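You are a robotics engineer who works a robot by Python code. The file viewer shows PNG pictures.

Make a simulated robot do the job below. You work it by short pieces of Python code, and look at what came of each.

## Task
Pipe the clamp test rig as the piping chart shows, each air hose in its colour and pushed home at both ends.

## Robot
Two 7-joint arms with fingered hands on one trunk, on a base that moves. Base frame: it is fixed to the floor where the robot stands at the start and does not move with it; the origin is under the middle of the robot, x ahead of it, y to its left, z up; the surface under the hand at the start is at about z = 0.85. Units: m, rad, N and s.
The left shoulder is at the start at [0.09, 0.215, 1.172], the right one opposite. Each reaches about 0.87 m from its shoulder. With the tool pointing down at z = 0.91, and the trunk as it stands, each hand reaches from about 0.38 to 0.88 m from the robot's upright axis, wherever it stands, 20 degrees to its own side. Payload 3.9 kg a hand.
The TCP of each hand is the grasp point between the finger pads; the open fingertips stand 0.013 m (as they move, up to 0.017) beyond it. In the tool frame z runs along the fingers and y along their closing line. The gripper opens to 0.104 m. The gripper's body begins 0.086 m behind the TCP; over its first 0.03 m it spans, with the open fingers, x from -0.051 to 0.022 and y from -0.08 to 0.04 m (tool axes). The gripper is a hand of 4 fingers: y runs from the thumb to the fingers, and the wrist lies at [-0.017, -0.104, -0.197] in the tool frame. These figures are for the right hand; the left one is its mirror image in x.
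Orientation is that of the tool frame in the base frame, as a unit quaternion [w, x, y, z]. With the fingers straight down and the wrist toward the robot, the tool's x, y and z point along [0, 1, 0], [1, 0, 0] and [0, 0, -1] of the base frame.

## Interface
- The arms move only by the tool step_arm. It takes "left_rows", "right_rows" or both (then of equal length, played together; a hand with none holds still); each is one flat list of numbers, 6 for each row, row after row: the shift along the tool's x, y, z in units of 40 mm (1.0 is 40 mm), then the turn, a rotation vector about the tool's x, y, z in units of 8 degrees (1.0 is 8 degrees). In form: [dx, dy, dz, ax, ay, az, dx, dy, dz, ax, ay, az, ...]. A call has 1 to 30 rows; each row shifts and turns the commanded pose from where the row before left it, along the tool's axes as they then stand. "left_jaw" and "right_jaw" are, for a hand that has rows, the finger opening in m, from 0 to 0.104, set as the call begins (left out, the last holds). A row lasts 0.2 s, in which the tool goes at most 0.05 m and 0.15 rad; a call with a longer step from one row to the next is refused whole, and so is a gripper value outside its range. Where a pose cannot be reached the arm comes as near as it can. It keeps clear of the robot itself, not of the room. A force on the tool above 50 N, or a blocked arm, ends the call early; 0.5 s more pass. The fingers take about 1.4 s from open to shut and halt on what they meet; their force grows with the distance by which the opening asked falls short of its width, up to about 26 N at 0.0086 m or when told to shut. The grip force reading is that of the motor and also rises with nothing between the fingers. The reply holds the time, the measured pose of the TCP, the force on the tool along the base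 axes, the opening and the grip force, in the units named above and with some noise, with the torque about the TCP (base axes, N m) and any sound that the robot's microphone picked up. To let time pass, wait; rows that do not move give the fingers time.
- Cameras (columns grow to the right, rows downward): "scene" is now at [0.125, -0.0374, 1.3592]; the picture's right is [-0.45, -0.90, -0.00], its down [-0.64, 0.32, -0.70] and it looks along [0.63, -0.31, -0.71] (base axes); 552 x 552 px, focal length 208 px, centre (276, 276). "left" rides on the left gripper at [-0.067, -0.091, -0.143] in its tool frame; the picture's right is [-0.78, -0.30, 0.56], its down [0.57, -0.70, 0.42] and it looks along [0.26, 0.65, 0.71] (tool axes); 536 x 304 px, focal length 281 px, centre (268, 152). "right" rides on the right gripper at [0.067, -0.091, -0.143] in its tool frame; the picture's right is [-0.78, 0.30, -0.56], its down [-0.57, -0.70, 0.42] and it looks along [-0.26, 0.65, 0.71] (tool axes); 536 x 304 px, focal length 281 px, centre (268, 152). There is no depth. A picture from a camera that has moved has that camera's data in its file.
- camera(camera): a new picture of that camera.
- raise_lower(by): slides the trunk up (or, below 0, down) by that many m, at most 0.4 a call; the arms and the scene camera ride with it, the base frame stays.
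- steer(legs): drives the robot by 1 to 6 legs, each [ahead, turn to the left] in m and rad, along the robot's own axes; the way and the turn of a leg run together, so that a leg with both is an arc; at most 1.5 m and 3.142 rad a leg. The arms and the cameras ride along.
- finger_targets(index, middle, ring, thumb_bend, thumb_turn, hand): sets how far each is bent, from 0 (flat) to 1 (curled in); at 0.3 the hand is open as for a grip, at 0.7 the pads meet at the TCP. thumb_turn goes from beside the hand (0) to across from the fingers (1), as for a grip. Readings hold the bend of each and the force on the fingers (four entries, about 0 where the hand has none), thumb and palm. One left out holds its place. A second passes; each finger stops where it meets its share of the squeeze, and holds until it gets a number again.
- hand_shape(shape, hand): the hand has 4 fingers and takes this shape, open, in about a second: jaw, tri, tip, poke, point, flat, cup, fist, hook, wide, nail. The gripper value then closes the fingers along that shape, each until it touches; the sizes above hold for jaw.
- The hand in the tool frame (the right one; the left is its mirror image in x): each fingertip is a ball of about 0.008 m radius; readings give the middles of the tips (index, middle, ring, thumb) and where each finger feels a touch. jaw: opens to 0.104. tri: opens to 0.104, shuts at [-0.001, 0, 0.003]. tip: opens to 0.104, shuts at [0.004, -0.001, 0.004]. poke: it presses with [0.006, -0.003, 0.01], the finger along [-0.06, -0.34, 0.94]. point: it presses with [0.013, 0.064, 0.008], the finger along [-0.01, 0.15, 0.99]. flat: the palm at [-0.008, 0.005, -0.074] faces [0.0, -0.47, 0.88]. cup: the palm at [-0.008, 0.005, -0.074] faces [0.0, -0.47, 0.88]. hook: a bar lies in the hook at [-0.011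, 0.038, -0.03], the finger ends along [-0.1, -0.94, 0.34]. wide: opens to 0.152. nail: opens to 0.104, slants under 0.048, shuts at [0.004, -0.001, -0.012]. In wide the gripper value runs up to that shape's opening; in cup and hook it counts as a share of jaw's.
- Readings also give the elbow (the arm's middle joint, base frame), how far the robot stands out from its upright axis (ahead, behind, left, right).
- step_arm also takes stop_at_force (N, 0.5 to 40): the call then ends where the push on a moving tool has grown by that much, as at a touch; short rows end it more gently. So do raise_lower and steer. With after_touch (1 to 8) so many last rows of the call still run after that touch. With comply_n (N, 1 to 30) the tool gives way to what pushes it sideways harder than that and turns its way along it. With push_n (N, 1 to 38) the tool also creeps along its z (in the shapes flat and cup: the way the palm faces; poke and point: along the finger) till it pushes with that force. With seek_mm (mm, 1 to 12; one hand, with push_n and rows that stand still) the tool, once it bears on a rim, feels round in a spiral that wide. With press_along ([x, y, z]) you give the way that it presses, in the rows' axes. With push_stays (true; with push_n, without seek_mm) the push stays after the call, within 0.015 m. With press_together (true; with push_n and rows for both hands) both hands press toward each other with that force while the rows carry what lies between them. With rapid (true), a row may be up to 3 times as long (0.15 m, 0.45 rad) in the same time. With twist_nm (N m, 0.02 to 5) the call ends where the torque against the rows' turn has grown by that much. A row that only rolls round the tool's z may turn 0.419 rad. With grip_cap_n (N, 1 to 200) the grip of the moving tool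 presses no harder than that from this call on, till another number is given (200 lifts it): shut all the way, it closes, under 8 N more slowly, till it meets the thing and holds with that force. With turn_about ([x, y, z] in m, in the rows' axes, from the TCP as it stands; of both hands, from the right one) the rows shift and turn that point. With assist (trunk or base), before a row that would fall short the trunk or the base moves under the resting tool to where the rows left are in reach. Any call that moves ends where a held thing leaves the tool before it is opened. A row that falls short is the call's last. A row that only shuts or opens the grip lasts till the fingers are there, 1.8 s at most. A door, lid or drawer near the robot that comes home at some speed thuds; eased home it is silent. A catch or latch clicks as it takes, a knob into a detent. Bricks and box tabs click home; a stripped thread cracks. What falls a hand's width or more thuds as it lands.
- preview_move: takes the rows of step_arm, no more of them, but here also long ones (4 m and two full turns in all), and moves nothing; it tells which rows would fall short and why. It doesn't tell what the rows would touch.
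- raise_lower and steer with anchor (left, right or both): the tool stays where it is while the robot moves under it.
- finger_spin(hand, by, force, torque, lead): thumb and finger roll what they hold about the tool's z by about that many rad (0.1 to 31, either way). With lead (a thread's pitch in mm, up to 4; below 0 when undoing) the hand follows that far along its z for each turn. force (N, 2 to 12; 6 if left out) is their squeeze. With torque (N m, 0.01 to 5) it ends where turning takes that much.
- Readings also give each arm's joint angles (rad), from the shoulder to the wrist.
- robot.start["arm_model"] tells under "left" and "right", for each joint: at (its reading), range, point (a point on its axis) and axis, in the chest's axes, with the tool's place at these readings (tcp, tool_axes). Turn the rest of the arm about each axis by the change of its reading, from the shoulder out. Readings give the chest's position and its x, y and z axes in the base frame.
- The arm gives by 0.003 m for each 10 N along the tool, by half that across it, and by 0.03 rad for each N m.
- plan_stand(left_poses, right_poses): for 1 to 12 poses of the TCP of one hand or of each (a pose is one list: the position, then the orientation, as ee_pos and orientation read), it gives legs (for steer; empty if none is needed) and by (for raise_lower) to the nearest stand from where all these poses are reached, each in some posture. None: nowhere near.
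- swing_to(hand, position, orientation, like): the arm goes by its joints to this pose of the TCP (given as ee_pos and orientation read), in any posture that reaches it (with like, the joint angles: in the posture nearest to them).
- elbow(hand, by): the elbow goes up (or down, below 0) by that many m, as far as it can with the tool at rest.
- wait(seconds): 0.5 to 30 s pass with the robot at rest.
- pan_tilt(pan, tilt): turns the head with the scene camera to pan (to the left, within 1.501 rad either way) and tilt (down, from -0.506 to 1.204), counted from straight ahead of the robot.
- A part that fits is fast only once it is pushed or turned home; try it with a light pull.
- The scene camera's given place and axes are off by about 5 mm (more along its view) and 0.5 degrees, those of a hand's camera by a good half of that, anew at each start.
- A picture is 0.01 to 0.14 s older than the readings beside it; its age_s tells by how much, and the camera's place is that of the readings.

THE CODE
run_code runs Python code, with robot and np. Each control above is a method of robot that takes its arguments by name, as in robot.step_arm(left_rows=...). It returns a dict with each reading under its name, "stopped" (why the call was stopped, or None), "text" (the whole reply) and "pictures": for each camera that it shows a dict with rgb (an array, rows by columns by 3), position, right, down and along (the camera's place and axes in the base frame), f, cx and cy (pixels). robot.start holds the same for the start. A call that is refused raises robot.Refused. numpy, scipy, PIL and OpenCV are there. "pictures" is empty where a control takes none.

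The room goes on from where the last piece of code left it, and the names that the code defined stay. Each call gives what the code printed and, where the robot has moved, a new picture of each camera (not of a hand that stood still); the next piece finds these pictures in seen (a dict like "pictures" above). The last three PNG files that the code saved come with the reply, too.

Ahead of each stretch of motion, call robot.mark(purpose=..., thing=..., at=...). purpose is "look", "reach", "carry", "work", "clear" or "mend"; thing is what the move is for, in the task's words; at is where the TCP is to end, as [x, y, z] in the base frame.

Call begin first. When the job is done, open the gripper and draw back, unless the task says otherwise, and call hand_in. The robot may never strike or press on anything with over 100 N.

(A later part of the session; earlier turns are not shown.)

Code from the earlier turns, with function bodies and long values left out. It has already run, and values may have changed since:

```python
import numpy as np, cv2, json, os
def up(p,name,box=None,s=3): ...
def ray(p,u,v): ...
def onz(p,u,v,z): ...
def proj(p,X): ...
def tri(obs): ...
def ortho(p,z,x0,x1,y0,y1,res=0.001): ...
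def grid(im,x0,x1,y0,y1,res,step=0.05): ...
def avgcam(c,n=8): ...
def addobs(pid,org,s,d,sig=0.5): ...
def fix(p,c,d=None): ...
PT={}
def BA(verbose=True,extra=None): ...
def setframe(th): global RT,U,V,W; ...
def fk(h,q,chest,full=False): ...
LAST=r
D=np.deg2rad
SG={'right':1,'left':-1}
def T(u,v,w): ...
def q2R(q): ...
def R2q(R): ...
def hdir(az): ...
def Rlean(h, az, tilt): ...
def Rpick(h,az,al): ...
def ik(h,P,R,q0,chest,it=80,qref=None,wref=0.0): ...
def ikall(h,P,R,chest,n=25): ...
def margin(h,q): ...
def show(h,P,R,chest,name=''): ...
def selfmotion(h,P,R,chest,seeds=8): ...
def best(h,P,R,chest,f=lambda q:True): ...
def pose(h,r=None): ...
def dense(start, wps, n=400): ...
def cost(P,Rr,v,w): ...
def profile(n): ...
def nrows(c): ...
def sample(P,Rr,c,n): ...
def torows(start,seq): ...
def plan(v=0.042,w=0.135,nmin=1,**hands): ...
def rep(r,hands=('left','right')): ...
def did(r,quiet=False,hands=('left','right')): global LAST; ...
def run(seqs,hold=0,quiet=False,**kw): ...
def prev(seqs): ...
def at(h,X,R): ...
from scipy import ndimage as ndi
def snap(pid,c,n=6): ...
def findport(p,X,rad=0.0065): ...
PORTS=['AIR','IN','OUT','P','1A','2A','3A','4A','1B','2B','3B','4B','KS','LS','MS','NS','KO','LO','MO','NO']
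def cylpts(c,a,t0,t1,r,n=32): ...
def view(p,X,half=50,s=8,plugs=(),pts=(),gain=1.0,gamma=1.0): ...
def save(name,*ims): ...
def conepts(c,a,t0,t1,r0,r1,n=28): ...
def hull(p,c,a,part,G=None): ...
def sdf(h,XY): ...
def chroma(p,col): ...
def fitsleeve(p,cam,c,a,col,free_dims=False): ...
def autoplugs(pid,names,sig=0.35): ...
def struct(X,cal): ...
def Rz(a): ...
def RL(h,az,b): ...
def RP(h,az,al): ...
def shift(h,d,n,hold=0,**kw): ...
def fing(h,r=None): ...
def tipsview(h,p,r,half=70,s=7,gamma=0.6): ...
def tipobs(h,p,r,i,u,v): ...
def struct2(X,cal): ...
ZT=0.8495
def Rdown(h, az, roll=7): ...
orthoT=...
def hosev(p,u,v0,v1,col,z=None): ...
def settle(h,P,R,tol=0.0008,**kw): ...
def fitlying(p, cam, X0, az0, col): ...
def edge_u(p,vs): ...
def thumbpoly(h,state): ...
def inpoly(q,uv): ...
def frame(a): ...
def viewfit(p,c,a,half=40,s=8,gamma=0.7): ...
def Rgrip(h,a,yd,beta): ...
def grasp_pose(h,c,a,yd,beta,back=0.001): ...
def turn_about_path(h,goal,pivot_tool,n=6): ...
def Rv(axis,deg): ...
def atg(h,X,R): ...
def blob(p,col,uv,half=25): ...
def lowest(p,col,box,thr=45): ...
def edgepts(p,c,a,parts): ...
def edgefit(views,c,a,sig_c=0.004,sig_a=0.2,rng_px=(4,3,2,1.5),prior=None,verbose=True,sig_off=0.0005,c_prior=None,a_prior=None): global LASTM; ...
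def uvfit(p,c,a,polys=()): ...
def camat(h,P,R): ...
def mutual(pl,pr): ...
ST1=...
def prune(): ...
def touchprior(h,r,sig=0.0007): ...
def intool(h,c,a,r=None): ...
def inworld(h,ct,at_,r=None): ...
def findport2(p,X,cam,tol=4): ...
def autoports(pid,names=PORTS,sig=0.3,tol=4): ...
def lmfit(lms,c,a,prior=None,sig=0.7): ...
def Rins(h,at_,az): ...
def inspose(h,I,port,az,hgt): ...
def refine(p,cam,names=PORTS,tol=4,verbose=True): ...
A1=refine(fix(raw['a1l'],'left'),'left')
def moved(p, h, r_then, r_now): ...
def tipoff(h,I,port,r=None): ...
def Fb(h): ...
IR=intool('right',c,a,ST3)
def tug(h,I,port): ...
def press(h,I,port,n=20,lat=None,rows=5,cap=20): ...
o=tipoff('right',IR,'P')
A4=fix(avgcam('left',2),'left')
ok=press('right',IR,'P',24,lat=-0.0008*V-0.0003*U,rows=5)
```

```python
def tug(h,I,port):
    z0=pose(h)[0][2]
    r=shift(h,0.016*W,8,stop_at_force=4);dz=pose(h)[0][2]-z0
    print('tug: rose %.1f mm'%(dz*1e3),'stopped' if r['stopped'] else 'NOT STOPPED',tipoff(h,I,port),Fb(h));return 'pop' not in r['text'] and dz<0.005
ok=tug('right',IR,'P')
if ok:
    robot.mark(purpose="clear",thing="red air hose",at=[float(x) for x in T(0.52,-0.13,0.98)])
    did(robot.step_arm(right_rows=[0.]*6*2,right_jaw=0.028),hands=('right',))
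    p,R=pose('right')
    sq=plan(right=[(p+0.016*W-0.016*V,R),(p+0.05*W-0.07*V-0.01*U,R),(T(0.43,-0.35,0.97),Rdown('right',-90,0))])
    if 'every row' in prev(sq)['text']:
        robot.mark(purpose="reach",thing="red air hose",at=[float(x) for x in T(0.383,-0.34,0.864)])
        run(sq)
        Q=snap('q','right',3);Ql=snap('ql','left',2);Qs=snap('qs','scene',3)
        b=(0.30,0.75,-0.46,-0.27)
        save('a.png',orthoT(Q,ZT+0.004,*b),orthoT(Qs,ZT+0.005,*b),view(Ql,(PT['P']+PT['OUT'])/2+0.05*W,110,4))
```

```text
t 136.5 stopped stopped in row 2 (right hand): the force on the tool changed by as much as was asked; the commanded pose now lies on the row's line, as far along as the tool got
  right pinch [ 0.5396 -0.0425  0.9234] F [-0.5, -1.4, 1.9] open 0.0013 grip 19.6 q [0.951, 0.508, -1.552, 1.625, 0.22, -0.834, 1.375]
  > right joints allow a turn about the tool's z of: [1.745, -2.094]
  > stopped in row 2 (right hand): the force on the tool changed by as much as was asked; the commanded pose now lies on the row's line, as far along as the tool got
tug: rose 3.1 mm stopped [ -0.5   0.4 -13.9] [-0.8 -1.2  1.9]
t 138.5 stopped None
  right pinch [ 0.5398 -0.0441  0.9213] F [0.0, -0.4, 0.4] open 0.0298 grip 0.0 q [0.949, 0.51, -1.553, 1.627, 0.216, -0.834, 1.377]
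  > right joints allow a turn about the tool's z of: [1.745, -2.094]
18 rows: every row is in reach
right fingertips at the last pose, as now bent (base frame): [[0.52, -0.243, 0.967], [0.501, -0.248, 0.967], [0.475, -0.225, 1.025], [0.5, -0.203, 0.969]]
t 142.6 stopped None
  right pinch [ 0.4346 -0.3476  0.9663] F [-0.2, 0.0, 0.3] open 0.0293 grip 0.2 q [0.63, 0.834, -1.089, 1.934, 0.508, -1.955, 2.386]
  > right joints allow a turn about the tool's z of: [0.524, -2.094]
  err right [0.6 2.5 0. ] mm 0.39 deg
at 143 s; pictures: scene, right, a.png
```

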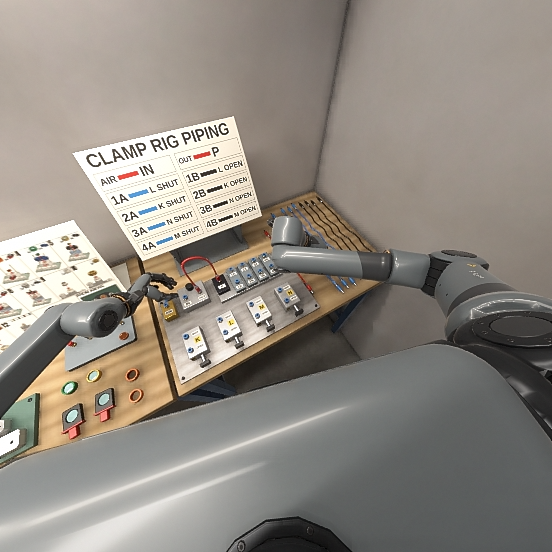

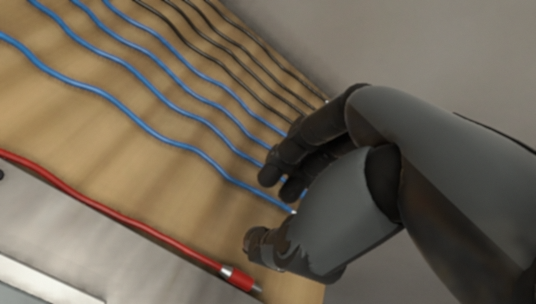

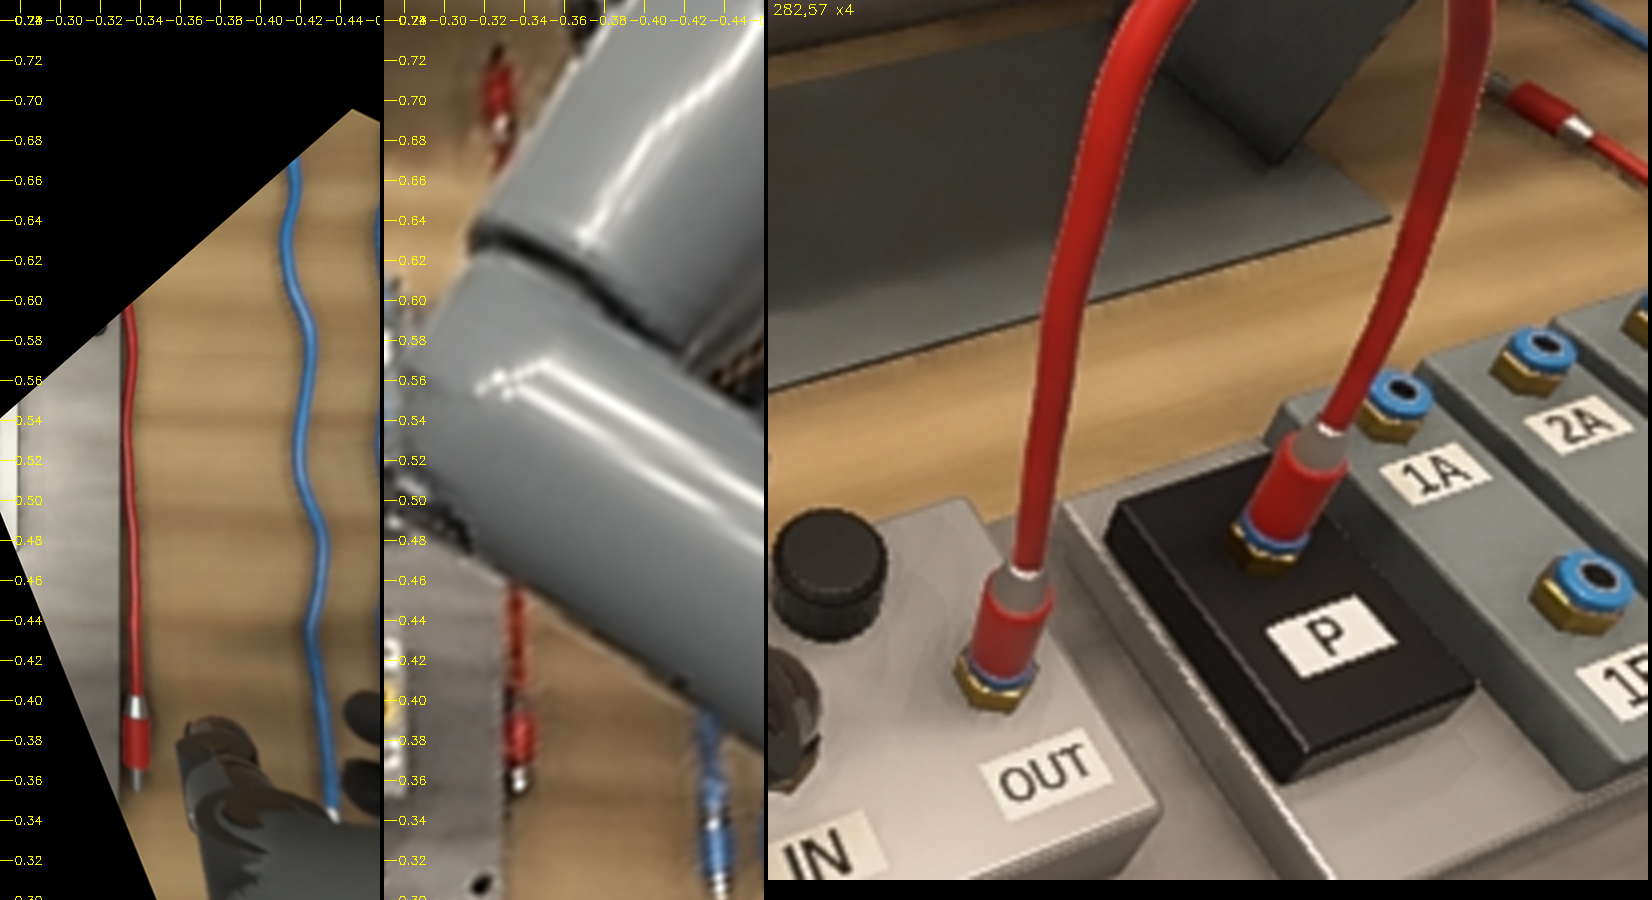

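```python
c,az=fitlying(Q,'right',T(0.379,-0.338,0.8557),180,'r');print(c@RT,az,LAST['right_fingertips'])
Rd=Rdown('right',-90,0)
G=T(c@U,-0.3505,0.8765)
sq=plan(right=[(G+0.02*W,Rd),(G,Rd)],v=0.03)
if 'every row' in prev(sq)['text']:
    run(sq);p,R=pose('right')
    row=[float(x) for x in R.T@(-0.004*V)/0.04]+[0.]*3
    r=did(robot.step_arm(right_rows=[0.]*6+row*8,push_n=2.5),hands=('right',));fing('right');print(pose('right')[0]@RT)
    Q=snap('q','right',3);save('a.png',view(Q,pose('right')[0],70,7,gamma=0.7))
```

```text
[ 0.3815 -0.3373  0.8557] 180.49234828245167 [[0.0089, 0.0225, 0.0044], [-0.0107, 0.0219, 0.0038], [-0.0298, -0.0069, -0.0544], [-0.0003, -0.0217, 0.0022]]
6 rows: every row is in reach
right fingertips at the last pose, as now bent (base frame): [[0.474, -0.259, 0.873], [0.454, -0.264, 0.873], [0.429, -0.241, 0.931], [0.454, -0.219, 0.875]]
t 144.2 stopped None
  right pinch [ 0.3851 -0.3519  0.8746] F [0.5, -0.9, -0.2] open 0.0293 grip 0.1 q [0.487, 0.843, -1.211, 1.874, 0.363, -1.78, 2.466]
  > right joints allow a turn about the tool's z of: [0.698, -6.283]
  err right [-0.5 -1.4  1.8] mm 0.25 deg
t 146.5 stopped None
  right pinch [ 0.3854 -0.3837  0.8697] F [-0.1, -0.2, -0.1] open 0.0269 grip 0.1 q [0.469, 0.897, -1.185, 1.85, 0.367, -1.71, 2.424]
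  > right joints allow a turn about the tool's z of: [0.873, -6.283]
   right_bend [0.6, 0.59, 0.95, 0.6, 1.0]
   right_finger forces [0.0, 0.0, 0.0, 0.0, 0.0, 0.1]
   right_fingertips [[0.0089, 0.0225, 0.0044], [-0.0107, 0.0219, 0.0038], [-0.0298, -0.0069, -0.0544], [0.0001, -0.0239, 0.0035]]
   right_touch None
   right_wrist_torque [-0.02, -0.02, 0.02]
[ 0.3814 -0.3837  0.8734]
at 146 s; pictures: scene, right, a.png
```

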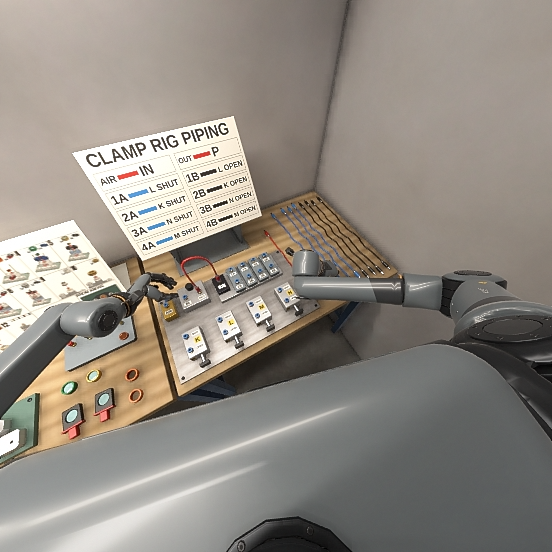

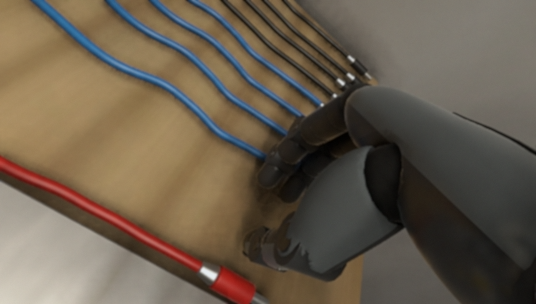

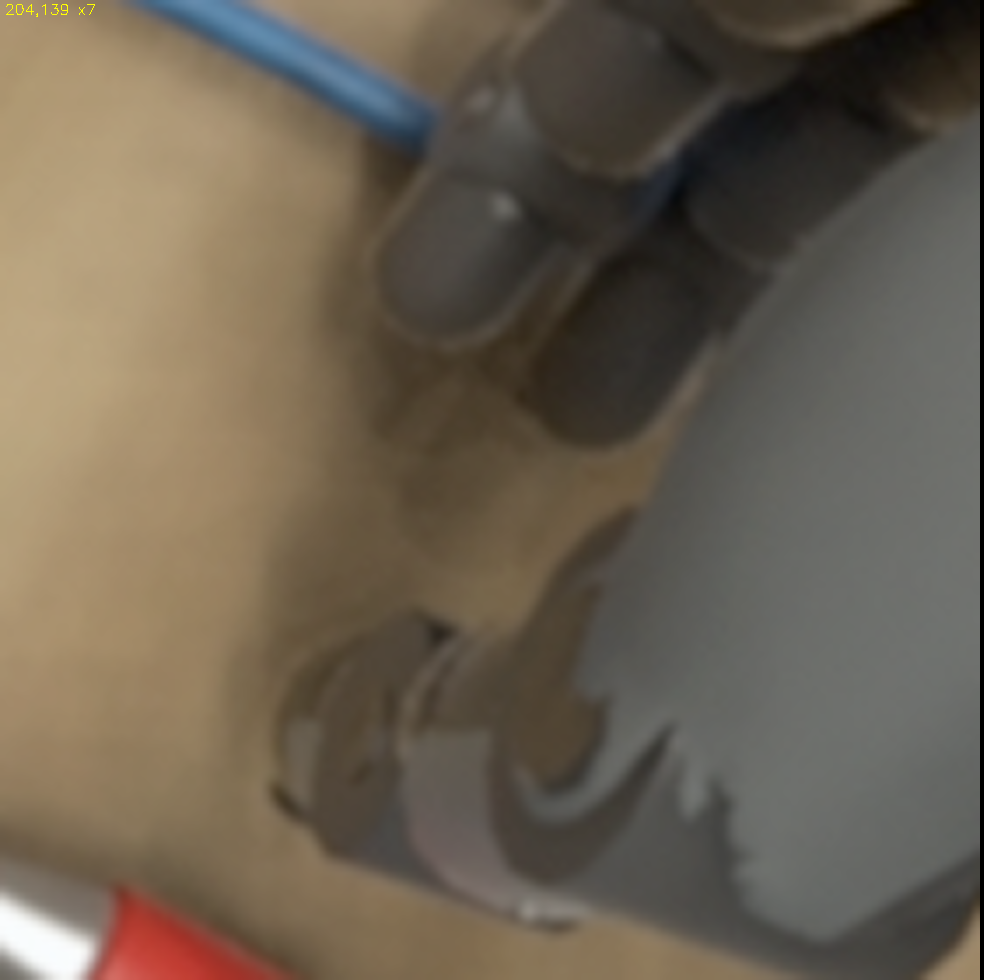

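```python
c,az=fitlying(Q,'right',T(0.381,-0.339,0.8557),180,'r');print(c@RT,az)
vs=np.arange(-0.335,-0.32,0.0001)
for u in(0.41,0.43,0.45):
    uv=proj(Q,np.array([T(u,v,0.8613) for v in vs]))-0.5;g=ndi.map_coordinates(Q['rgb'][...,2].astype(float),[uv[:,1],uv[:,0]],order=1);print(u,vs[np.argmax(ndi.gaussian_filter1d(g,4,order=1))].round(4))
save('a.png',view(Q,c,40,9,[(c,hdir(az))]))
```

```text
[ 0.3815 -0.3373  0.8557] 180.0297218701998
0.41 -0.3267
0.43 -0.3267
0.45 -0.3267
at 146 s; pictures: a.png
```

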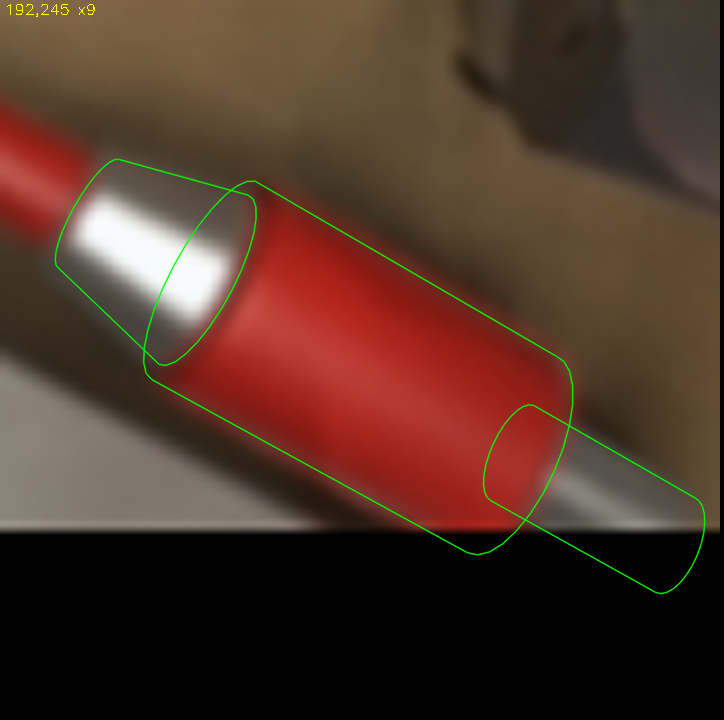

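```python
robot.mark(purpose="mend",thing="red air hose",at=[float(x) for x in T(0.381,-0.38,0.869)])
p,R=pose('right')
run(plan(right=[(T(0.381,-0.378,0.879),Rd),(T(0.381,-0.356,0.879),Rd)],v=0.015))
o=(T(0.381,-0.356,0.8695)-pose('right')[0])
r=shift('right',o,3);fing('right');print(pose('right')[0]@RT)
Q1=snap('q','right',2);a=view(Q1,pose('right')[0]+0.02*V,50,7,gamma=0.7)
r=shift('right',-0.022*V-0.001*W,5);fing('right');print(pose('right')[0]@RT)
Q=snap('q','right',2);save('a.png',a,view(Q,pose('right')[0]+0.02*V,50,7,gamma=0.7))
```

```text
t 147.8 stopped None
  right pinch [ 0.386  -0.356   0.8745] F [-0.1, -0.1, 0.0] open 0.0269 grip 0.0 q [0.473, 0.843, -1.192, 1.871, 0.349, -1.78, 2.456]
  > right joints allow a turn about the tool's z of: [0.698, -6.283]
  err right [ 1.  -0.  -0.8] mm 0.16 deg
t 148.8 stopped None
  right pinch [ 0.3841 -0.356   0.8689] F [0.1, 0.0, 4.3] open 0.0272 grip 0.0 q [0.468, 0.834, -1.197, 1.854, 0.34, -1.765, 2.459]
  > right joints allow a turn about the tool's z of: [0.698, -6.283]
   right_bend [0.6, 0.59, 0.95, 0.6, 1.0]
   right_finger forces [0.0, 0.0, 0.0, 0.1, 4.7, 0.0]
   right_fingertips [[0.0089, 0.0225, 0.0044], [-0.0107, 0.0219, 0.0038], [-0.0298, -0.0069, -0.0544], [-0.0007, -0.0219, 0.0028]]
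   right_touch [None, None, None, [0.0003, -0.0218, 0.0101]]
   right_wrist_torque [0.08, 0.05, 0.0]
[ 0.3801 -0.356   0.8726]
t 150.3 stopped None
  right pinch [ 0.3856 -0.3736  0.8696] F [-1.1, 4.1, 9.8] open 0.0298 grip 0.0 q [0.469, 0.885, -1.19, 1.855, 0.363, -1.716, 2.44]
  > right joints allow a turn about the tool's z of: [0.698, -6.283]
   right_bend [0.6, 0.59, 0.95, 0.58, 1.0]
   right_finger forces [0.0, 0.1, 0.1, 0.0, 10.8, 0.1]
   right_fingertips [[0.0089, 0.0225, 0.0044], [-0.0107, 0.0219, 0.0038], [-0.0298, -0.0069, -0.0544], [0.0002, -0.0256, 0.0034]]
   right_touch [None, None, None, [0.001, -0.0269, 0.0123]]
   right_wrist_torque [0.31, 0.07, 0.02]
[ 0.3816 -0.3736  0.8733]
at 150 s; pictures: scene, right, a.png
```

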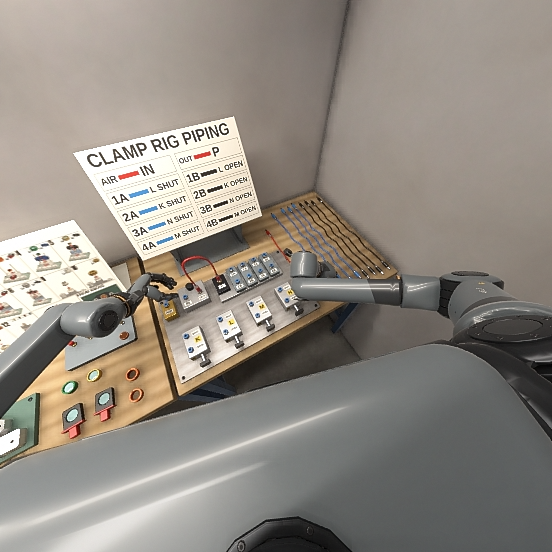

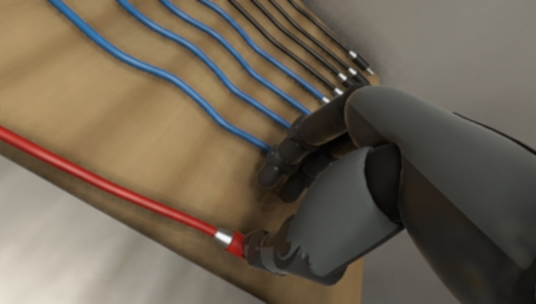

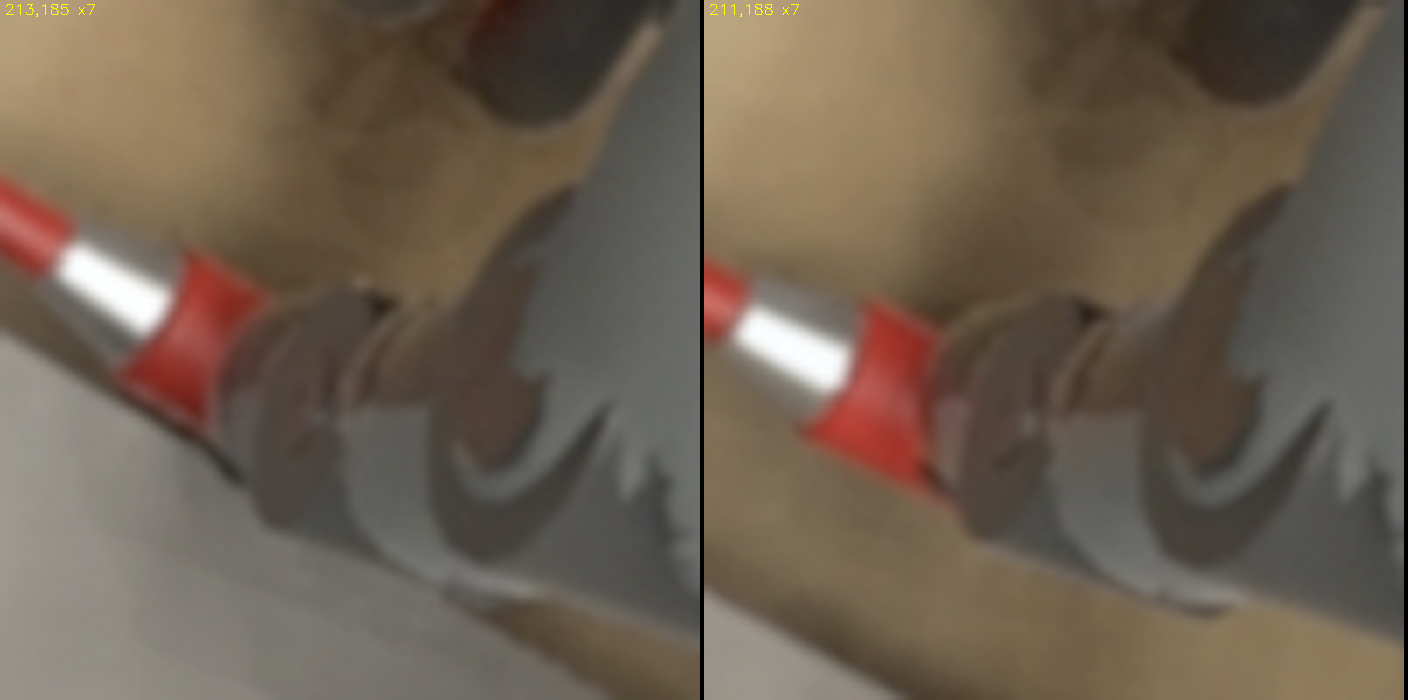

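```python
p,R=pose('right')
robot.mark(purpose="reach",thing="red air hose",at=[float(x) for x in T(0.381,-0.352,0.864)])
run(plan(right=[(p+0.014*W+0.002*V,R),(T(0.383,-0.356,0.886),Rd)],v=0.02),right_jaw=0.021)
Q=snap('q','right',3);c,az=fitlying(Q,'right',T(0.381,-0.349,0.8557),180,'r');print(c@RT,az,LAST['right_fingertips'])
save('a.png',view(Q,c,50,8,[(c,hdir(az))],gamma=0.7))
```

```text
t 151.6 stopped None
  right pinch [ 0.3855 -0.3609  0.8786] F [0.6, 0.2, -0.6] open 0.0188 grip 0.1 q [0.482, 0.848, -1.194, 1.873, 0.356, -1.792, 2.45]
  > right joints allow a turn about the tool's z of: [0.698, -6.283]
  err right [-1.5 -4.9 -3.7] mm 0.95 deg
[ 0.3804 -0.343   0.8557] 177.55474021886994 [[0.0078, 0.017, 0.0042], [-0.011, 0.0179, 0.0044], [-0.0298, -0.0069, -0.0544], [-0.0002, -0.0165, 0.0037]]
at 152 s; pictures: scene, right, a.png
```

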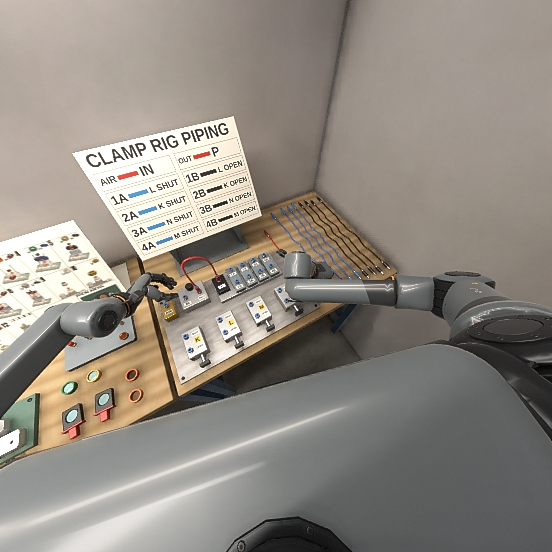

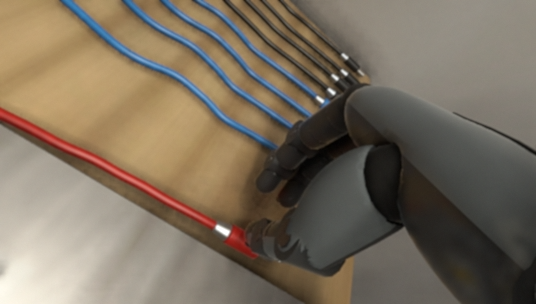

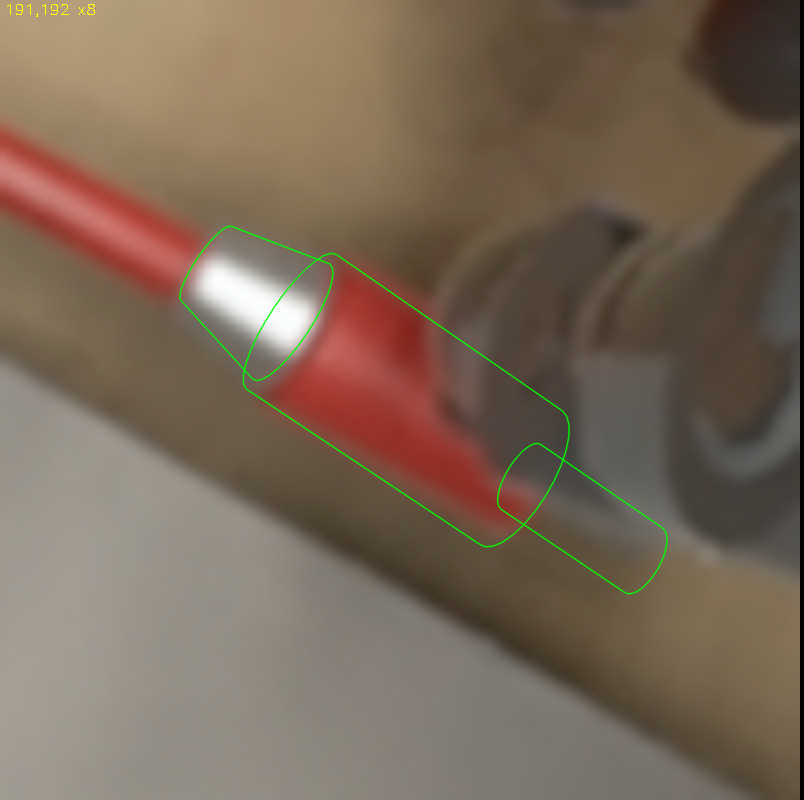

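```python
run(plan(right=[(T(0.380,-0.3515,0.879),Rd),(T(0.380,-0.3515,0.870),Rd),(T(0.380,-0.3555,0.8640),Rd)],v=0.007));fing('right');print(pose('right')[0]@RT)
Q=snap('q','right',2);a=view(Q,pose('right')[0],50,7,gamma=0.7)
if abs(LAST['right_force'][2])<4:
    r=did(robot.step_arm(right_rows=[0.]*6*3,push_n=3,right_jaw=0.0,grip_cap_n=9),hands=('right',));fing('right');print(pose('right')[0]@RT)
Q=snap('q','right',2);save('a.png',a,view(Q,pose('right')[0],50,7,gamma=0.7))
```

```text
t 153.5 stopped None
  right pinch [ 0.3838 -0.3555  0.8592] F [1.4, -1.7, -0.3] open 0.021 grip 0.1 q [0.464, 0.824, -1.21, 1.827, 0.333, -1.749, 2.461]
  > right joints allow a turn about the tool's z of: [0.698, -6.283]
  err right [-0.2 -0.  -1.1] mm 0.16 deg
   right_bend [0.62, 0.62, 0.95, 0.62, 1.0]
   right_finger forces [0.2, 0.1, 0.0, 0.0, 1.6, 0.0]
   right_fingertips [[0.0075, 0.0182, 0.0042], [-0.011, 0.0179, 0.0044], [-0.0298, -0.0069, -0.0544], [0.0, -0.018, 0.0025]]
   right_touch [None, None, None, [0.0004, -0.0275, 0.0009]]
   right_wrist_torque [0.0, 0.0, 0.0]
[ 0.3798 -0.3555  0.8629]
t 155.2 stopped None
  right pinch [ 0.3827 -0.355   0.8599] F [-0.3, 0.0, 3.4] open 0.0075 grip 8.9 q [0.464, 0.82, -1.21, 1.827, 0.332, -1.749, 2.461]
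  > right joints allow a turn about the tool's z of: [0.698, -6.283]
   right_bend [0.68, 0.67, 1.0, 0.66, 1.0]
   right_finger forces [4.3, 4.6, 0.0, 0.0, 9.4, 0.1]
   right_fingertips [[0.0082, 0.0093, 0.0041], [-0.0109, 0.0109, 0.0035], [-0.0301, -0.0063, -0.062], [-0.0007, -0.0132, 0.0033]]
   right_touch [[0.007, 0.0044, 0.0048], [-0.0084, 0.0061, 0.0055], None, [0.0011, -0.0082, 0.0047]]
   right_wrist_torque [0.02, 0.02, 0.02]
[ 0.3787 -0.355   0.8636]
at 155 s; pictures: scene, right, a.png
```

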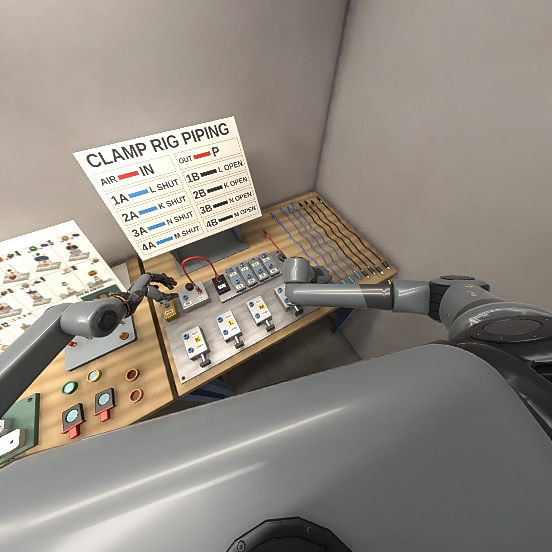

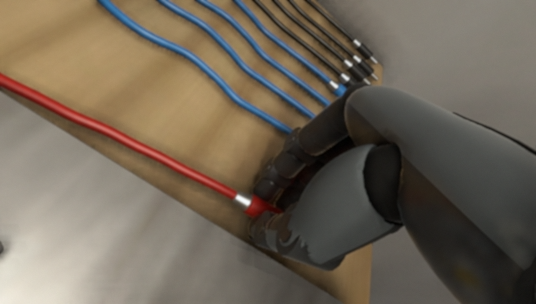

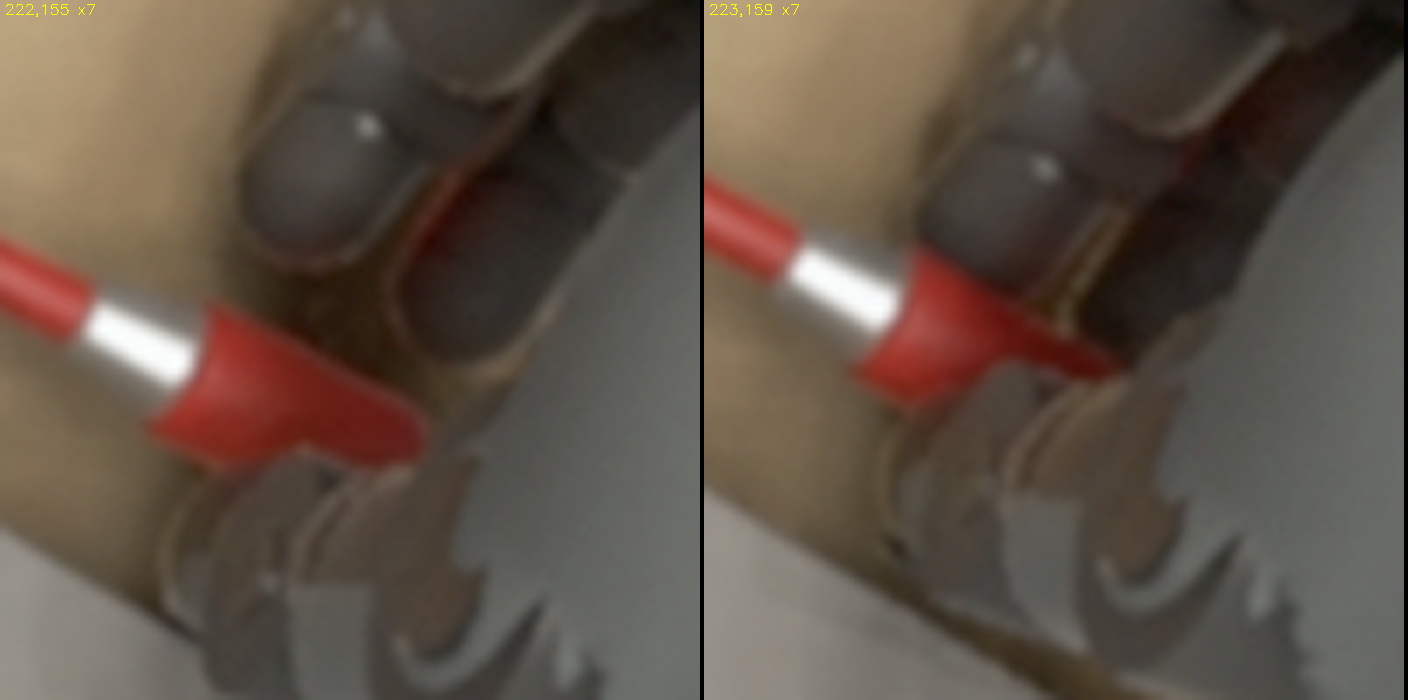

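```python
p,R=pose('right')
robot.mark(purpose="carry",thing="red air hose",at=[float(x) for x in T(0.232,-0.385,0.857)])
sq=plan(right=[(p+0.007*W-0.008*V,R),(T(0.26,-0.385,0.869),Rd),(T(0.232,-0.385,0.858),Rd)],v=0.03)
if 'every row' in prev(sq)['text']:
    run(sq);fing('right');p,R=pose('right');print(p@RT)
    c0=p+R@[0.001,-0.002,0.008]
    did(robot.step_arm(right_rows=[0.]*6*2,right_jaw=0.028),hands=('right',))
    E1=snap('e1','right',2)
    c,a=edgefit([(E1,['sl','fe','rear','neck'],[thumbpoly('right','open')],1)],c0-0.005*W,T(-0.95,0,-0.3),sig_c=0.006,sig_a=0.3,rng_px=(6,4,3,2,1.5),prior=lambda c,a:[(c@V-c0@V)/0.002])
    print(c0@RT,c@RT,a@RT);save('a.png',viewfit(E1,c,a,50))
```

```text
8 rows: every row is in reach
right fingertips at the last pose, as now bent (base frame): [[0.336, -0.317, 0.852], [0.317, -0.323, 0.852], [0.295, -0.312, 0.919], [0.322, -0.297, 0.854]]
t 157.3 stopped None
  right pinch [ 0.2367 -0.3844  0.8528] F [0.5, 0.9, 0.6] open 0.0073 grip 9.6 q [0.155, 1.161, -1.244, 2.171, 0.164, -1.648, 2.616]
  > right joints allow a turn about the tool's z of: [0.698, -1.745]
  err right [ 0.7  0.6 -1.5] mm 0.84 deg
   right_bend [0.68, 0.67, 1.0, 0.66, 1.0]
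   right_finger forces [4.6, 3.5, 0.0, 0.0, 7.9, 0.0]
   right_fingertips [[0.0082, 0.0093, 0.0041], [-0.0109, 0.0109, 0.0035], [-0.0308, -0.005, -0.0633], [-0.0007, -0.0132, 0.0033]]
   right_touch [[0.007, 0.0055, 0.0046], [-0.0091, 0.0057, 0.0053], None, [0.0013, -0.0063, 0.0039]]
   right_wrist_torque [0.04, -0.02, -0.02]
[ 0.2327 -0.3844  0.8565]
t 158.8 stopped None
  right pinch [ 0.2368 -0.3845  0.8527] F [-0.4, 0.8, -0.1] open 0.0279 grip 0.0 q [0.155, 1.161, -1.243, 2.169, 0.166, -1.649, 2.615]
  > right joints allow a turn about the tool's z of: [0.698, -1.745]
fit n 51 rms 0.53 sd mm [1.4 1.2 2.1] deg [4.6 0.6] off [[0.0, -0.1, -0.1]]
[ 0.2337 -0.3823  0.8485] [ 0.2378 -0.3839  0.8469] [-0.9487 -0.1591 -0.2591]
at 159 s; pictures: scene, right, a.png
```

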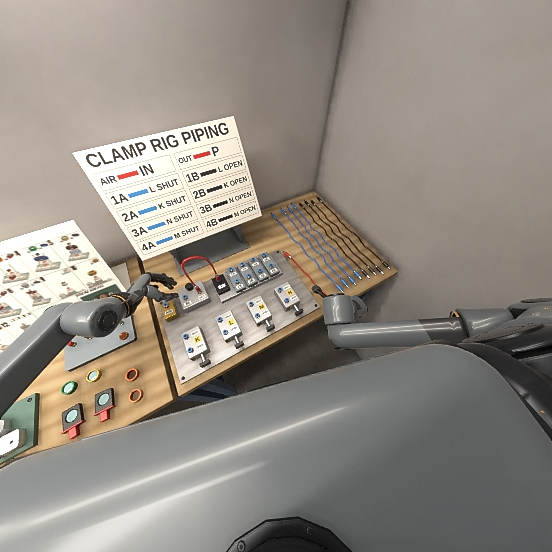

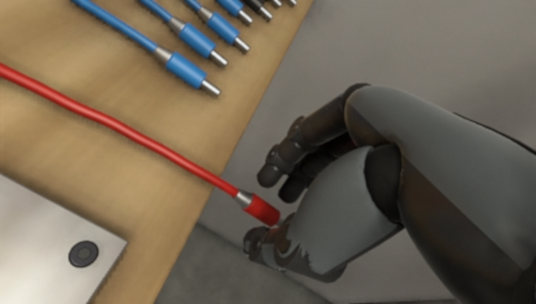

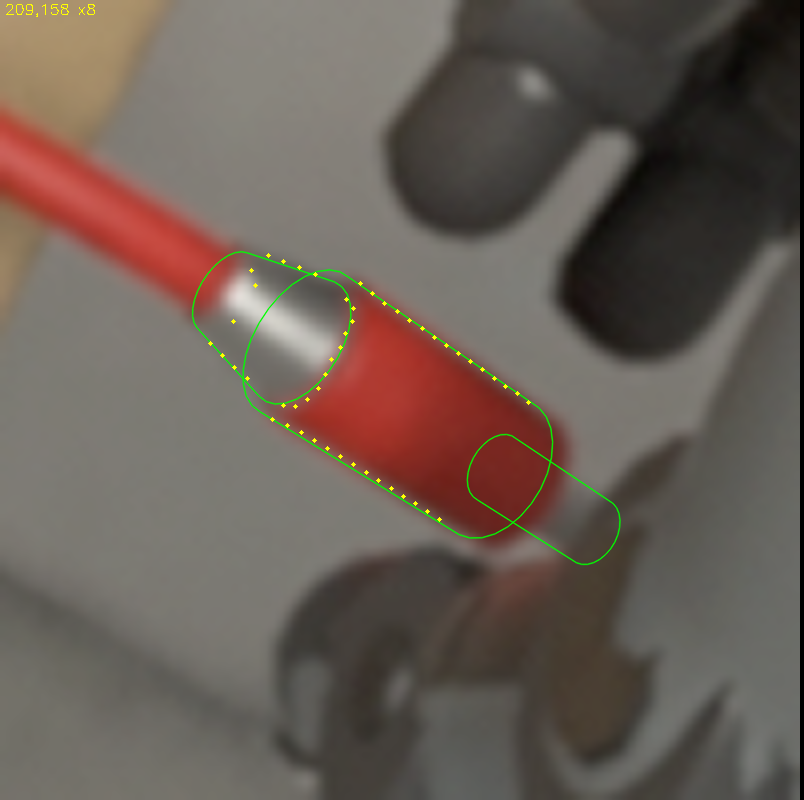

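```python
c,a=edgefit([(E1,['sl','fe','rear','front'],[thumbpoly('right','open')],1)],c,T(-0.97,-0.12,-0.15)/np.linalg.norm([0.97,0.12,0.15]),sig_c=0.006,sig_a=0.3,rng_px=(3,2,1.5),prior=lambda c,a:[(c@V-c0@V)/0.002]);print(c@RT,a@RT)
save('a.png',viewfit(E1,c,a,50))
P1,R1=pose('right',ST1)
def onx(p,uv,x):
    o,d=ray(p,*uv);o=R1.T@(o-P1);d=R1.T@d;return o+d*(x-o[0])/d[0]
for nm,uv,x in(('iDIP',(325+280/8,65+292/8),0.015),('iPIP',(325+222/8,65+2/8),0.018),('mDIP',(325+135/8,65+292/8),-0.004),('tIP',(325+665/8,65+298/8),0.010),('tMCP',(455,55),0.012)):
    print(nm,onx(A1,uv,x))
save('b.png',view(A1,np.array([400,70]),90,6,gamma=0.6))
```

```text
fit n 54 rms 0.52 sd mm [1.1 1.2 2.1] deg [1.5 0.5] off [[0.0, -0.1, -0.1]]
[ 0.2367 -0.3837  0.8473] [-0.9803 -0.1009 -0.17  ]
iDIP [ 0.015   0.0108 -0.009 ]
iPIP [ 0.018   0.0214 -0.0313]
mDIP [-0.004   0.0268 -0.0027]
tIP [ 0.01   -0.0182 -0.015 ]
tMCP [ 0.012  -0.0336 -0.0473]
at 159 s; pictures: a.png, b.png
```

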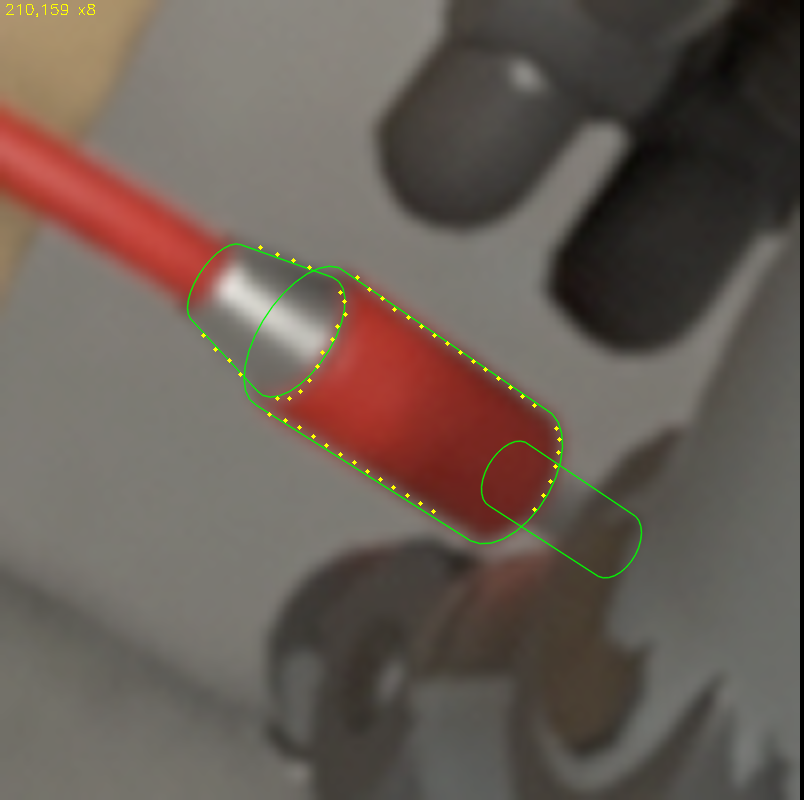

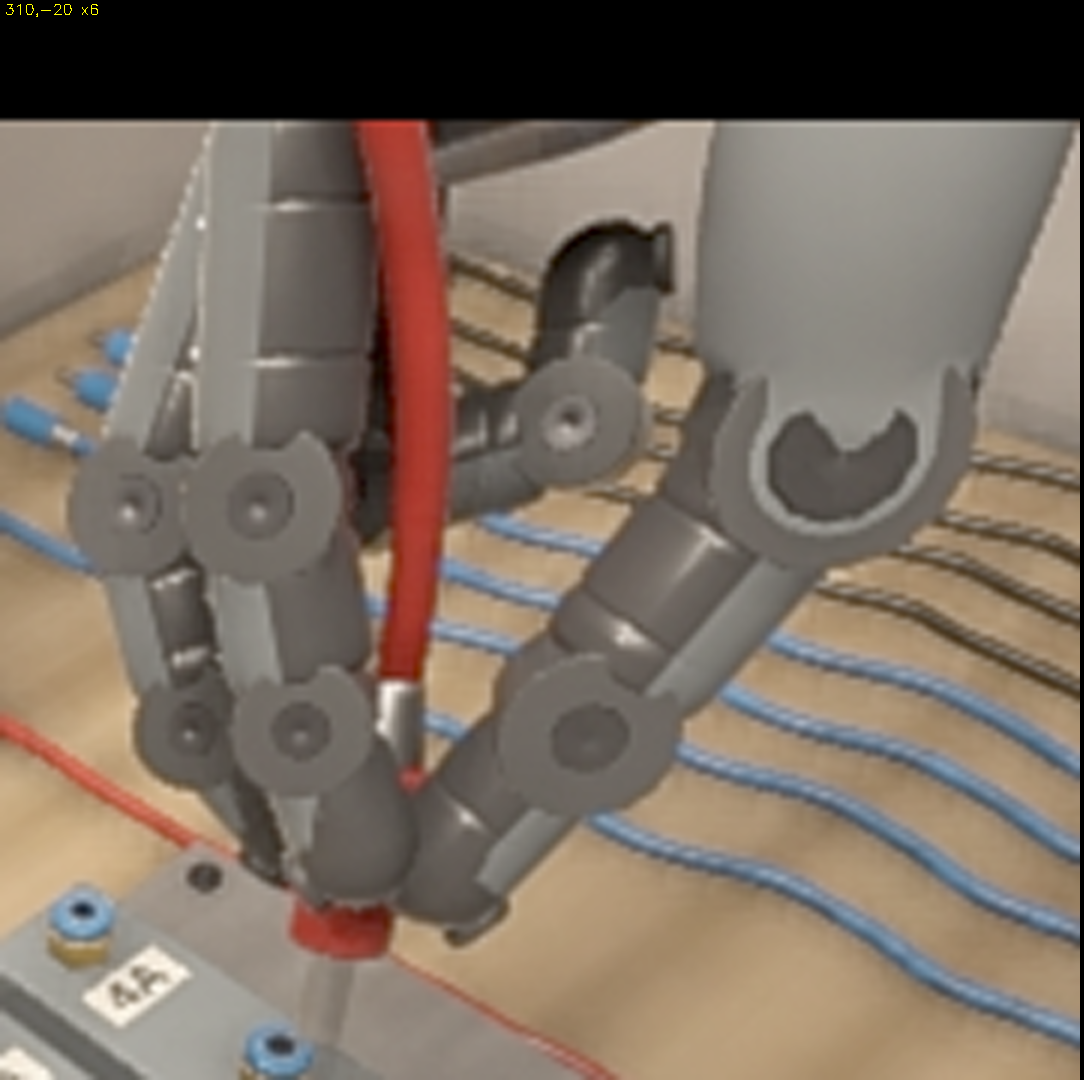

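```python
def handpts(h,op=0.028):
    o=(op-0.028)/2
    caps=[]
    for x,nm in((0.0095,'index'),(-0.011,'middle')):
        J=[(x-0.001,0.0225+o,0.005,.0075),(x,0.030+o*.85,-0.010,.008),(x,0.036+o*.6,-0.035,.009),(x,0.025,-0.078,.011)];caps+=[(nm,J[i],J[i+1]) for i in range(3)]
    J=[(-0.033,0.025,-0.08,.011),(-0.033,0.018,-0.036,.009),(-0.031,-0.006,-0.038,.008),(-0.03,-0.007,-0.056,.007)];caps+=[('ring',J[i],J[i+1]) for i in range(3)]
    J=[(0,-0.023-o,0.005,.008),(0.001,-0.030-o*.8,-0.016,.0105),(0.001,-0.042-o*.5,-0.047,.014),(0.001,-0.03,-0.085,.02)];caps+=[('thumb',J[i],J[i+1]) for i in range(3)]
    caps+=[('palm',(-0.035,0.02,-0.085,.016),(0.008,0.02,-0.085,.016)),('palm',(-0.013,-0.005,-0.105,.033),(-0.017,-0.04,-0.125,.038)),('wrist',(-0.017,-0.05,-0.125,.042),(-0.017,-0.104,-0.197,.048))]
    caps+=[('camera',(0.02,-0.07,-0.15,.01),(0.072,-0.097,-0.149,.012)),('camera',(0.072,-0.097,-0.149,.022),(0.0721,-0.097,-0.149,.022))]
    N=[];X=[]
    for nm,a,b in caps:
        a,b=np.array(a),np.array(b);n=max(int(np.linalg.norm((b-a)[:3])/0.006),1)+1
        for t in np.linspace(0,1,n): N.append(nm);X.append(a+(b-a)*t)
    X=np.array(X);X[:,0]*=SG[h];return N,X
BOX={'bench':(0.273,0.86,-0.695,0.215,0.80,ZT),'plate':(0.296,0.597,-0.327,0.175,0.80,0.8613),'manifold':(0.478,0.585,-0.266,-0.03,0.8,0.898),'regulator':(0.51,0.585,0.0,0.098,0.8,0.897),'knob':(0.556,0.58,0.038,0.06,0.8,0.914),'airblock':(0.51,0.57,0.12,0.16,0.8,0.892),'wallR':(-1,2,-2,-0.705,0,3),'wallB':(0.865,2,-2,2,0,3)}
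for n in 'KLMN':
    q=PT[n+'S']@RT;BOX[n]=(0.335,0.42,q[1]-0.043,q[1]+0.012,0.8,0.902)
HOSEPTS={}
def clear(h,P,R,op=0.028,skip=()):
    N,X=handpts(h,op);Y=(P+X[:,:3]@R.T)@RT;out=[]
    for k,b in BOX.items():
        lo=np.array(b[::2]);hi=np.array(b[1::2]);q=np.maximum(lo-Y,Y-hi);d=np.linalg.norm(np.maximum(q,0),axis=1)+np.minimum(q.max(1),0)-X[:,3];i=d.argmin();out.append((d[i],k,N[i]))
    s=np.array([0.113,0,0.2]);s/=np.linalg.norm(s);Z=Y-[0.657,0,1.015];t=np.clip(Z@s,0,0.33);vv=np.clip(Y[:,1],-0.289,0.141);Cq=np.outer(t,s)+[0.657,0,1.015];Cq[:,1]=vv
    d=np.linalg.norm(Y-Cq,axis=1)-X[:,3]-0.004;i=d.argmin();out.append((d[i],'chart',N[i]))
    for n in PORTS:
        if n in skip: continue
        q=PT[n]@RT;top=q[2]+(0.03 if n in DONE else -0.004);Cq=np.tile(q,(len(Y),1));Cq[:,2]=np.clip(Y[:,2],q[2]-0.01,top);d=np.linalg.norm(Y-Cq,axis=1)-X[:,3]-0.007;i=d.argmin();out.append((d[i],n,N[i]))
    for k,H in HOSEPTS.items():
        if k in skip: continue
        d=(np.linalg.norm(Y[:,None]-(H@RT)[None],axis=2)-X[:,3:4]-0.003).min(1);i=d.argmin();out.append((d[i],k,N[i]))
    out.sort();return [(round(float(d)*1e3),k,n) for d,k,n in out[:3]]
DONE={'OUT','P'}
def pathclear(seqs,op=0.028,skip=()):
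    for h,s in seqs.items():
        w=sorted((clear(h,P,R,op,skip)[0],i) for i,(P,R) in enumerate(s));print(' clearance',h,w[:3])
for roll in(0,8,15):
    for be in(35,42):
        yd=Rv(U,-roll)@-V;yd=yd if yd[2]<=0 else Rv(U,roll)@-V
        a_=a.copy();a_=a_-V*(a_@V)*0.7;a_/=np.linalg.norm(a_)
        g=grasp_pose('right',c,a_,yd,be);print(roll,be,clear('right',*g))
```

```text
0 35 [(-5, 'N', 'camera'), (3, 'bench', 'index'), (19, 'plate', 'thumb')]
0 42 [(5, 'N', 'camera'), (7, 'bench', 'index'), (25, 'plate', 'thumb')]
8 35 [(0, 'bench', 'index'), (4, 'N', 'camera'), (25, 'plate', 'thumb')]
8 42 [(3, 'bench', 'index'), (19, 'N', 'camera'), (31, 'plate', 'thumb')]
15 35 [(-4, 'bench', 'index'), (15, 'N', 'camera'), (30, 'plate', 'thumb')]
15 42 [(0, 'bench', 'index'), (32, 'N', 'camera'), (36, 'plate', 'thumb')]
at 159 s; pictures: none, as the robot has not moved
```

```python
def edge_goal(c,a,be=40,roll=6,k=0.7):
    yd=-V*np.cos(D(roll))-W*np.sin(D(roll));a_=a-V*(a@V)*k;a_/=np.linalg.norm(a_)
    return grasp_pose('right',c,a_,yd,be,back=0.001)
gp=edge_goal(c,a);print(clear('right',*gp))
robot.mark(purpose="reach",thing="red air hose",at=[float(x) for x in gp[0]])
sq=plan(right=[gp])
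if 'every row' in prev(sq)['text']:
    run(sq);fing('right');E2=snap('e2','right',2)
    c2,a2=edgefit([(E1,['sl','fe','rear','front'],[thumbpoly('right','open')],0.7),(E2,['sl','fe','rear','front'],[thumbpoly('right','open')],1)],c,a,sig_c=0.003,sig_a=0.1,sig_off=0.001,rng_px=(5,3,2,1.5))
    p,R=pose('right');print(c2@RT,a2@RT,intool('right',c2,a2))
    save('a.png',viewfit(E1,c2,a2),viewfit(E2,c2,a2))
```

```text
[(3, 'bench', 'index'), (11, 'N', 'camera'), (27, 'plate', 'thumb')]
8 rows: every row is in reach
right fingertips at the last pose, as now bent (base frame): [[0.345, -0.326, 0.839], [0.331, -0.332, 0.852], [0.345, -0.302, 0.911], [0.325, -0.287, 0.849]]
t 160.8 stopped None
  right pinch [ 0.2402 -0.3834  0.8443] F [-0.6, 0.0, 0.3] open 0.0276 grip 0.0 q [0.499, 0.901, -1.293, 1.805, 0.773, -1.972, 2.101]
  > right joints allow a turn about the tool's z of: [0.873, -4.887]
  err right [-2.2  0.8 -0.2] mm 0.34 deg
   right_bend [0.59, 0.59, 0.95, 0.59, 1.0]
   right_finger forces [0.9, 0.0, 0.1, 0.1, 0.0, 0.0]
   right_fingertips [[0.0089, 0.022, 0.004], [-0.0111, 0.0226, 0.0043], [-0.0301, -0.0068, -0.0537], [0.0003, -0.0217, 0.0029]]
   right_touch [[0.018, 0.0338, -0.0198], None, None, None]
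   right_wrist_torque [-0.03, -0.04, 0.0]
fit n 96 rms 0.5 sd mm [1.1 0.9 1.1] deg [1.  0.5] off [[-0.2, 0.4, -0.1], [0.3, -0.3, -0.2]]
[ 0.2361 -0.3849  0.8463] [-0.9805 -0.0992 -0.1698] (array([-0.0005,  0.0011,  0.0048]), array([-0.6455,  0.0634,  0.7611]))
at 161 s; pictures: scene, right, a.png
```

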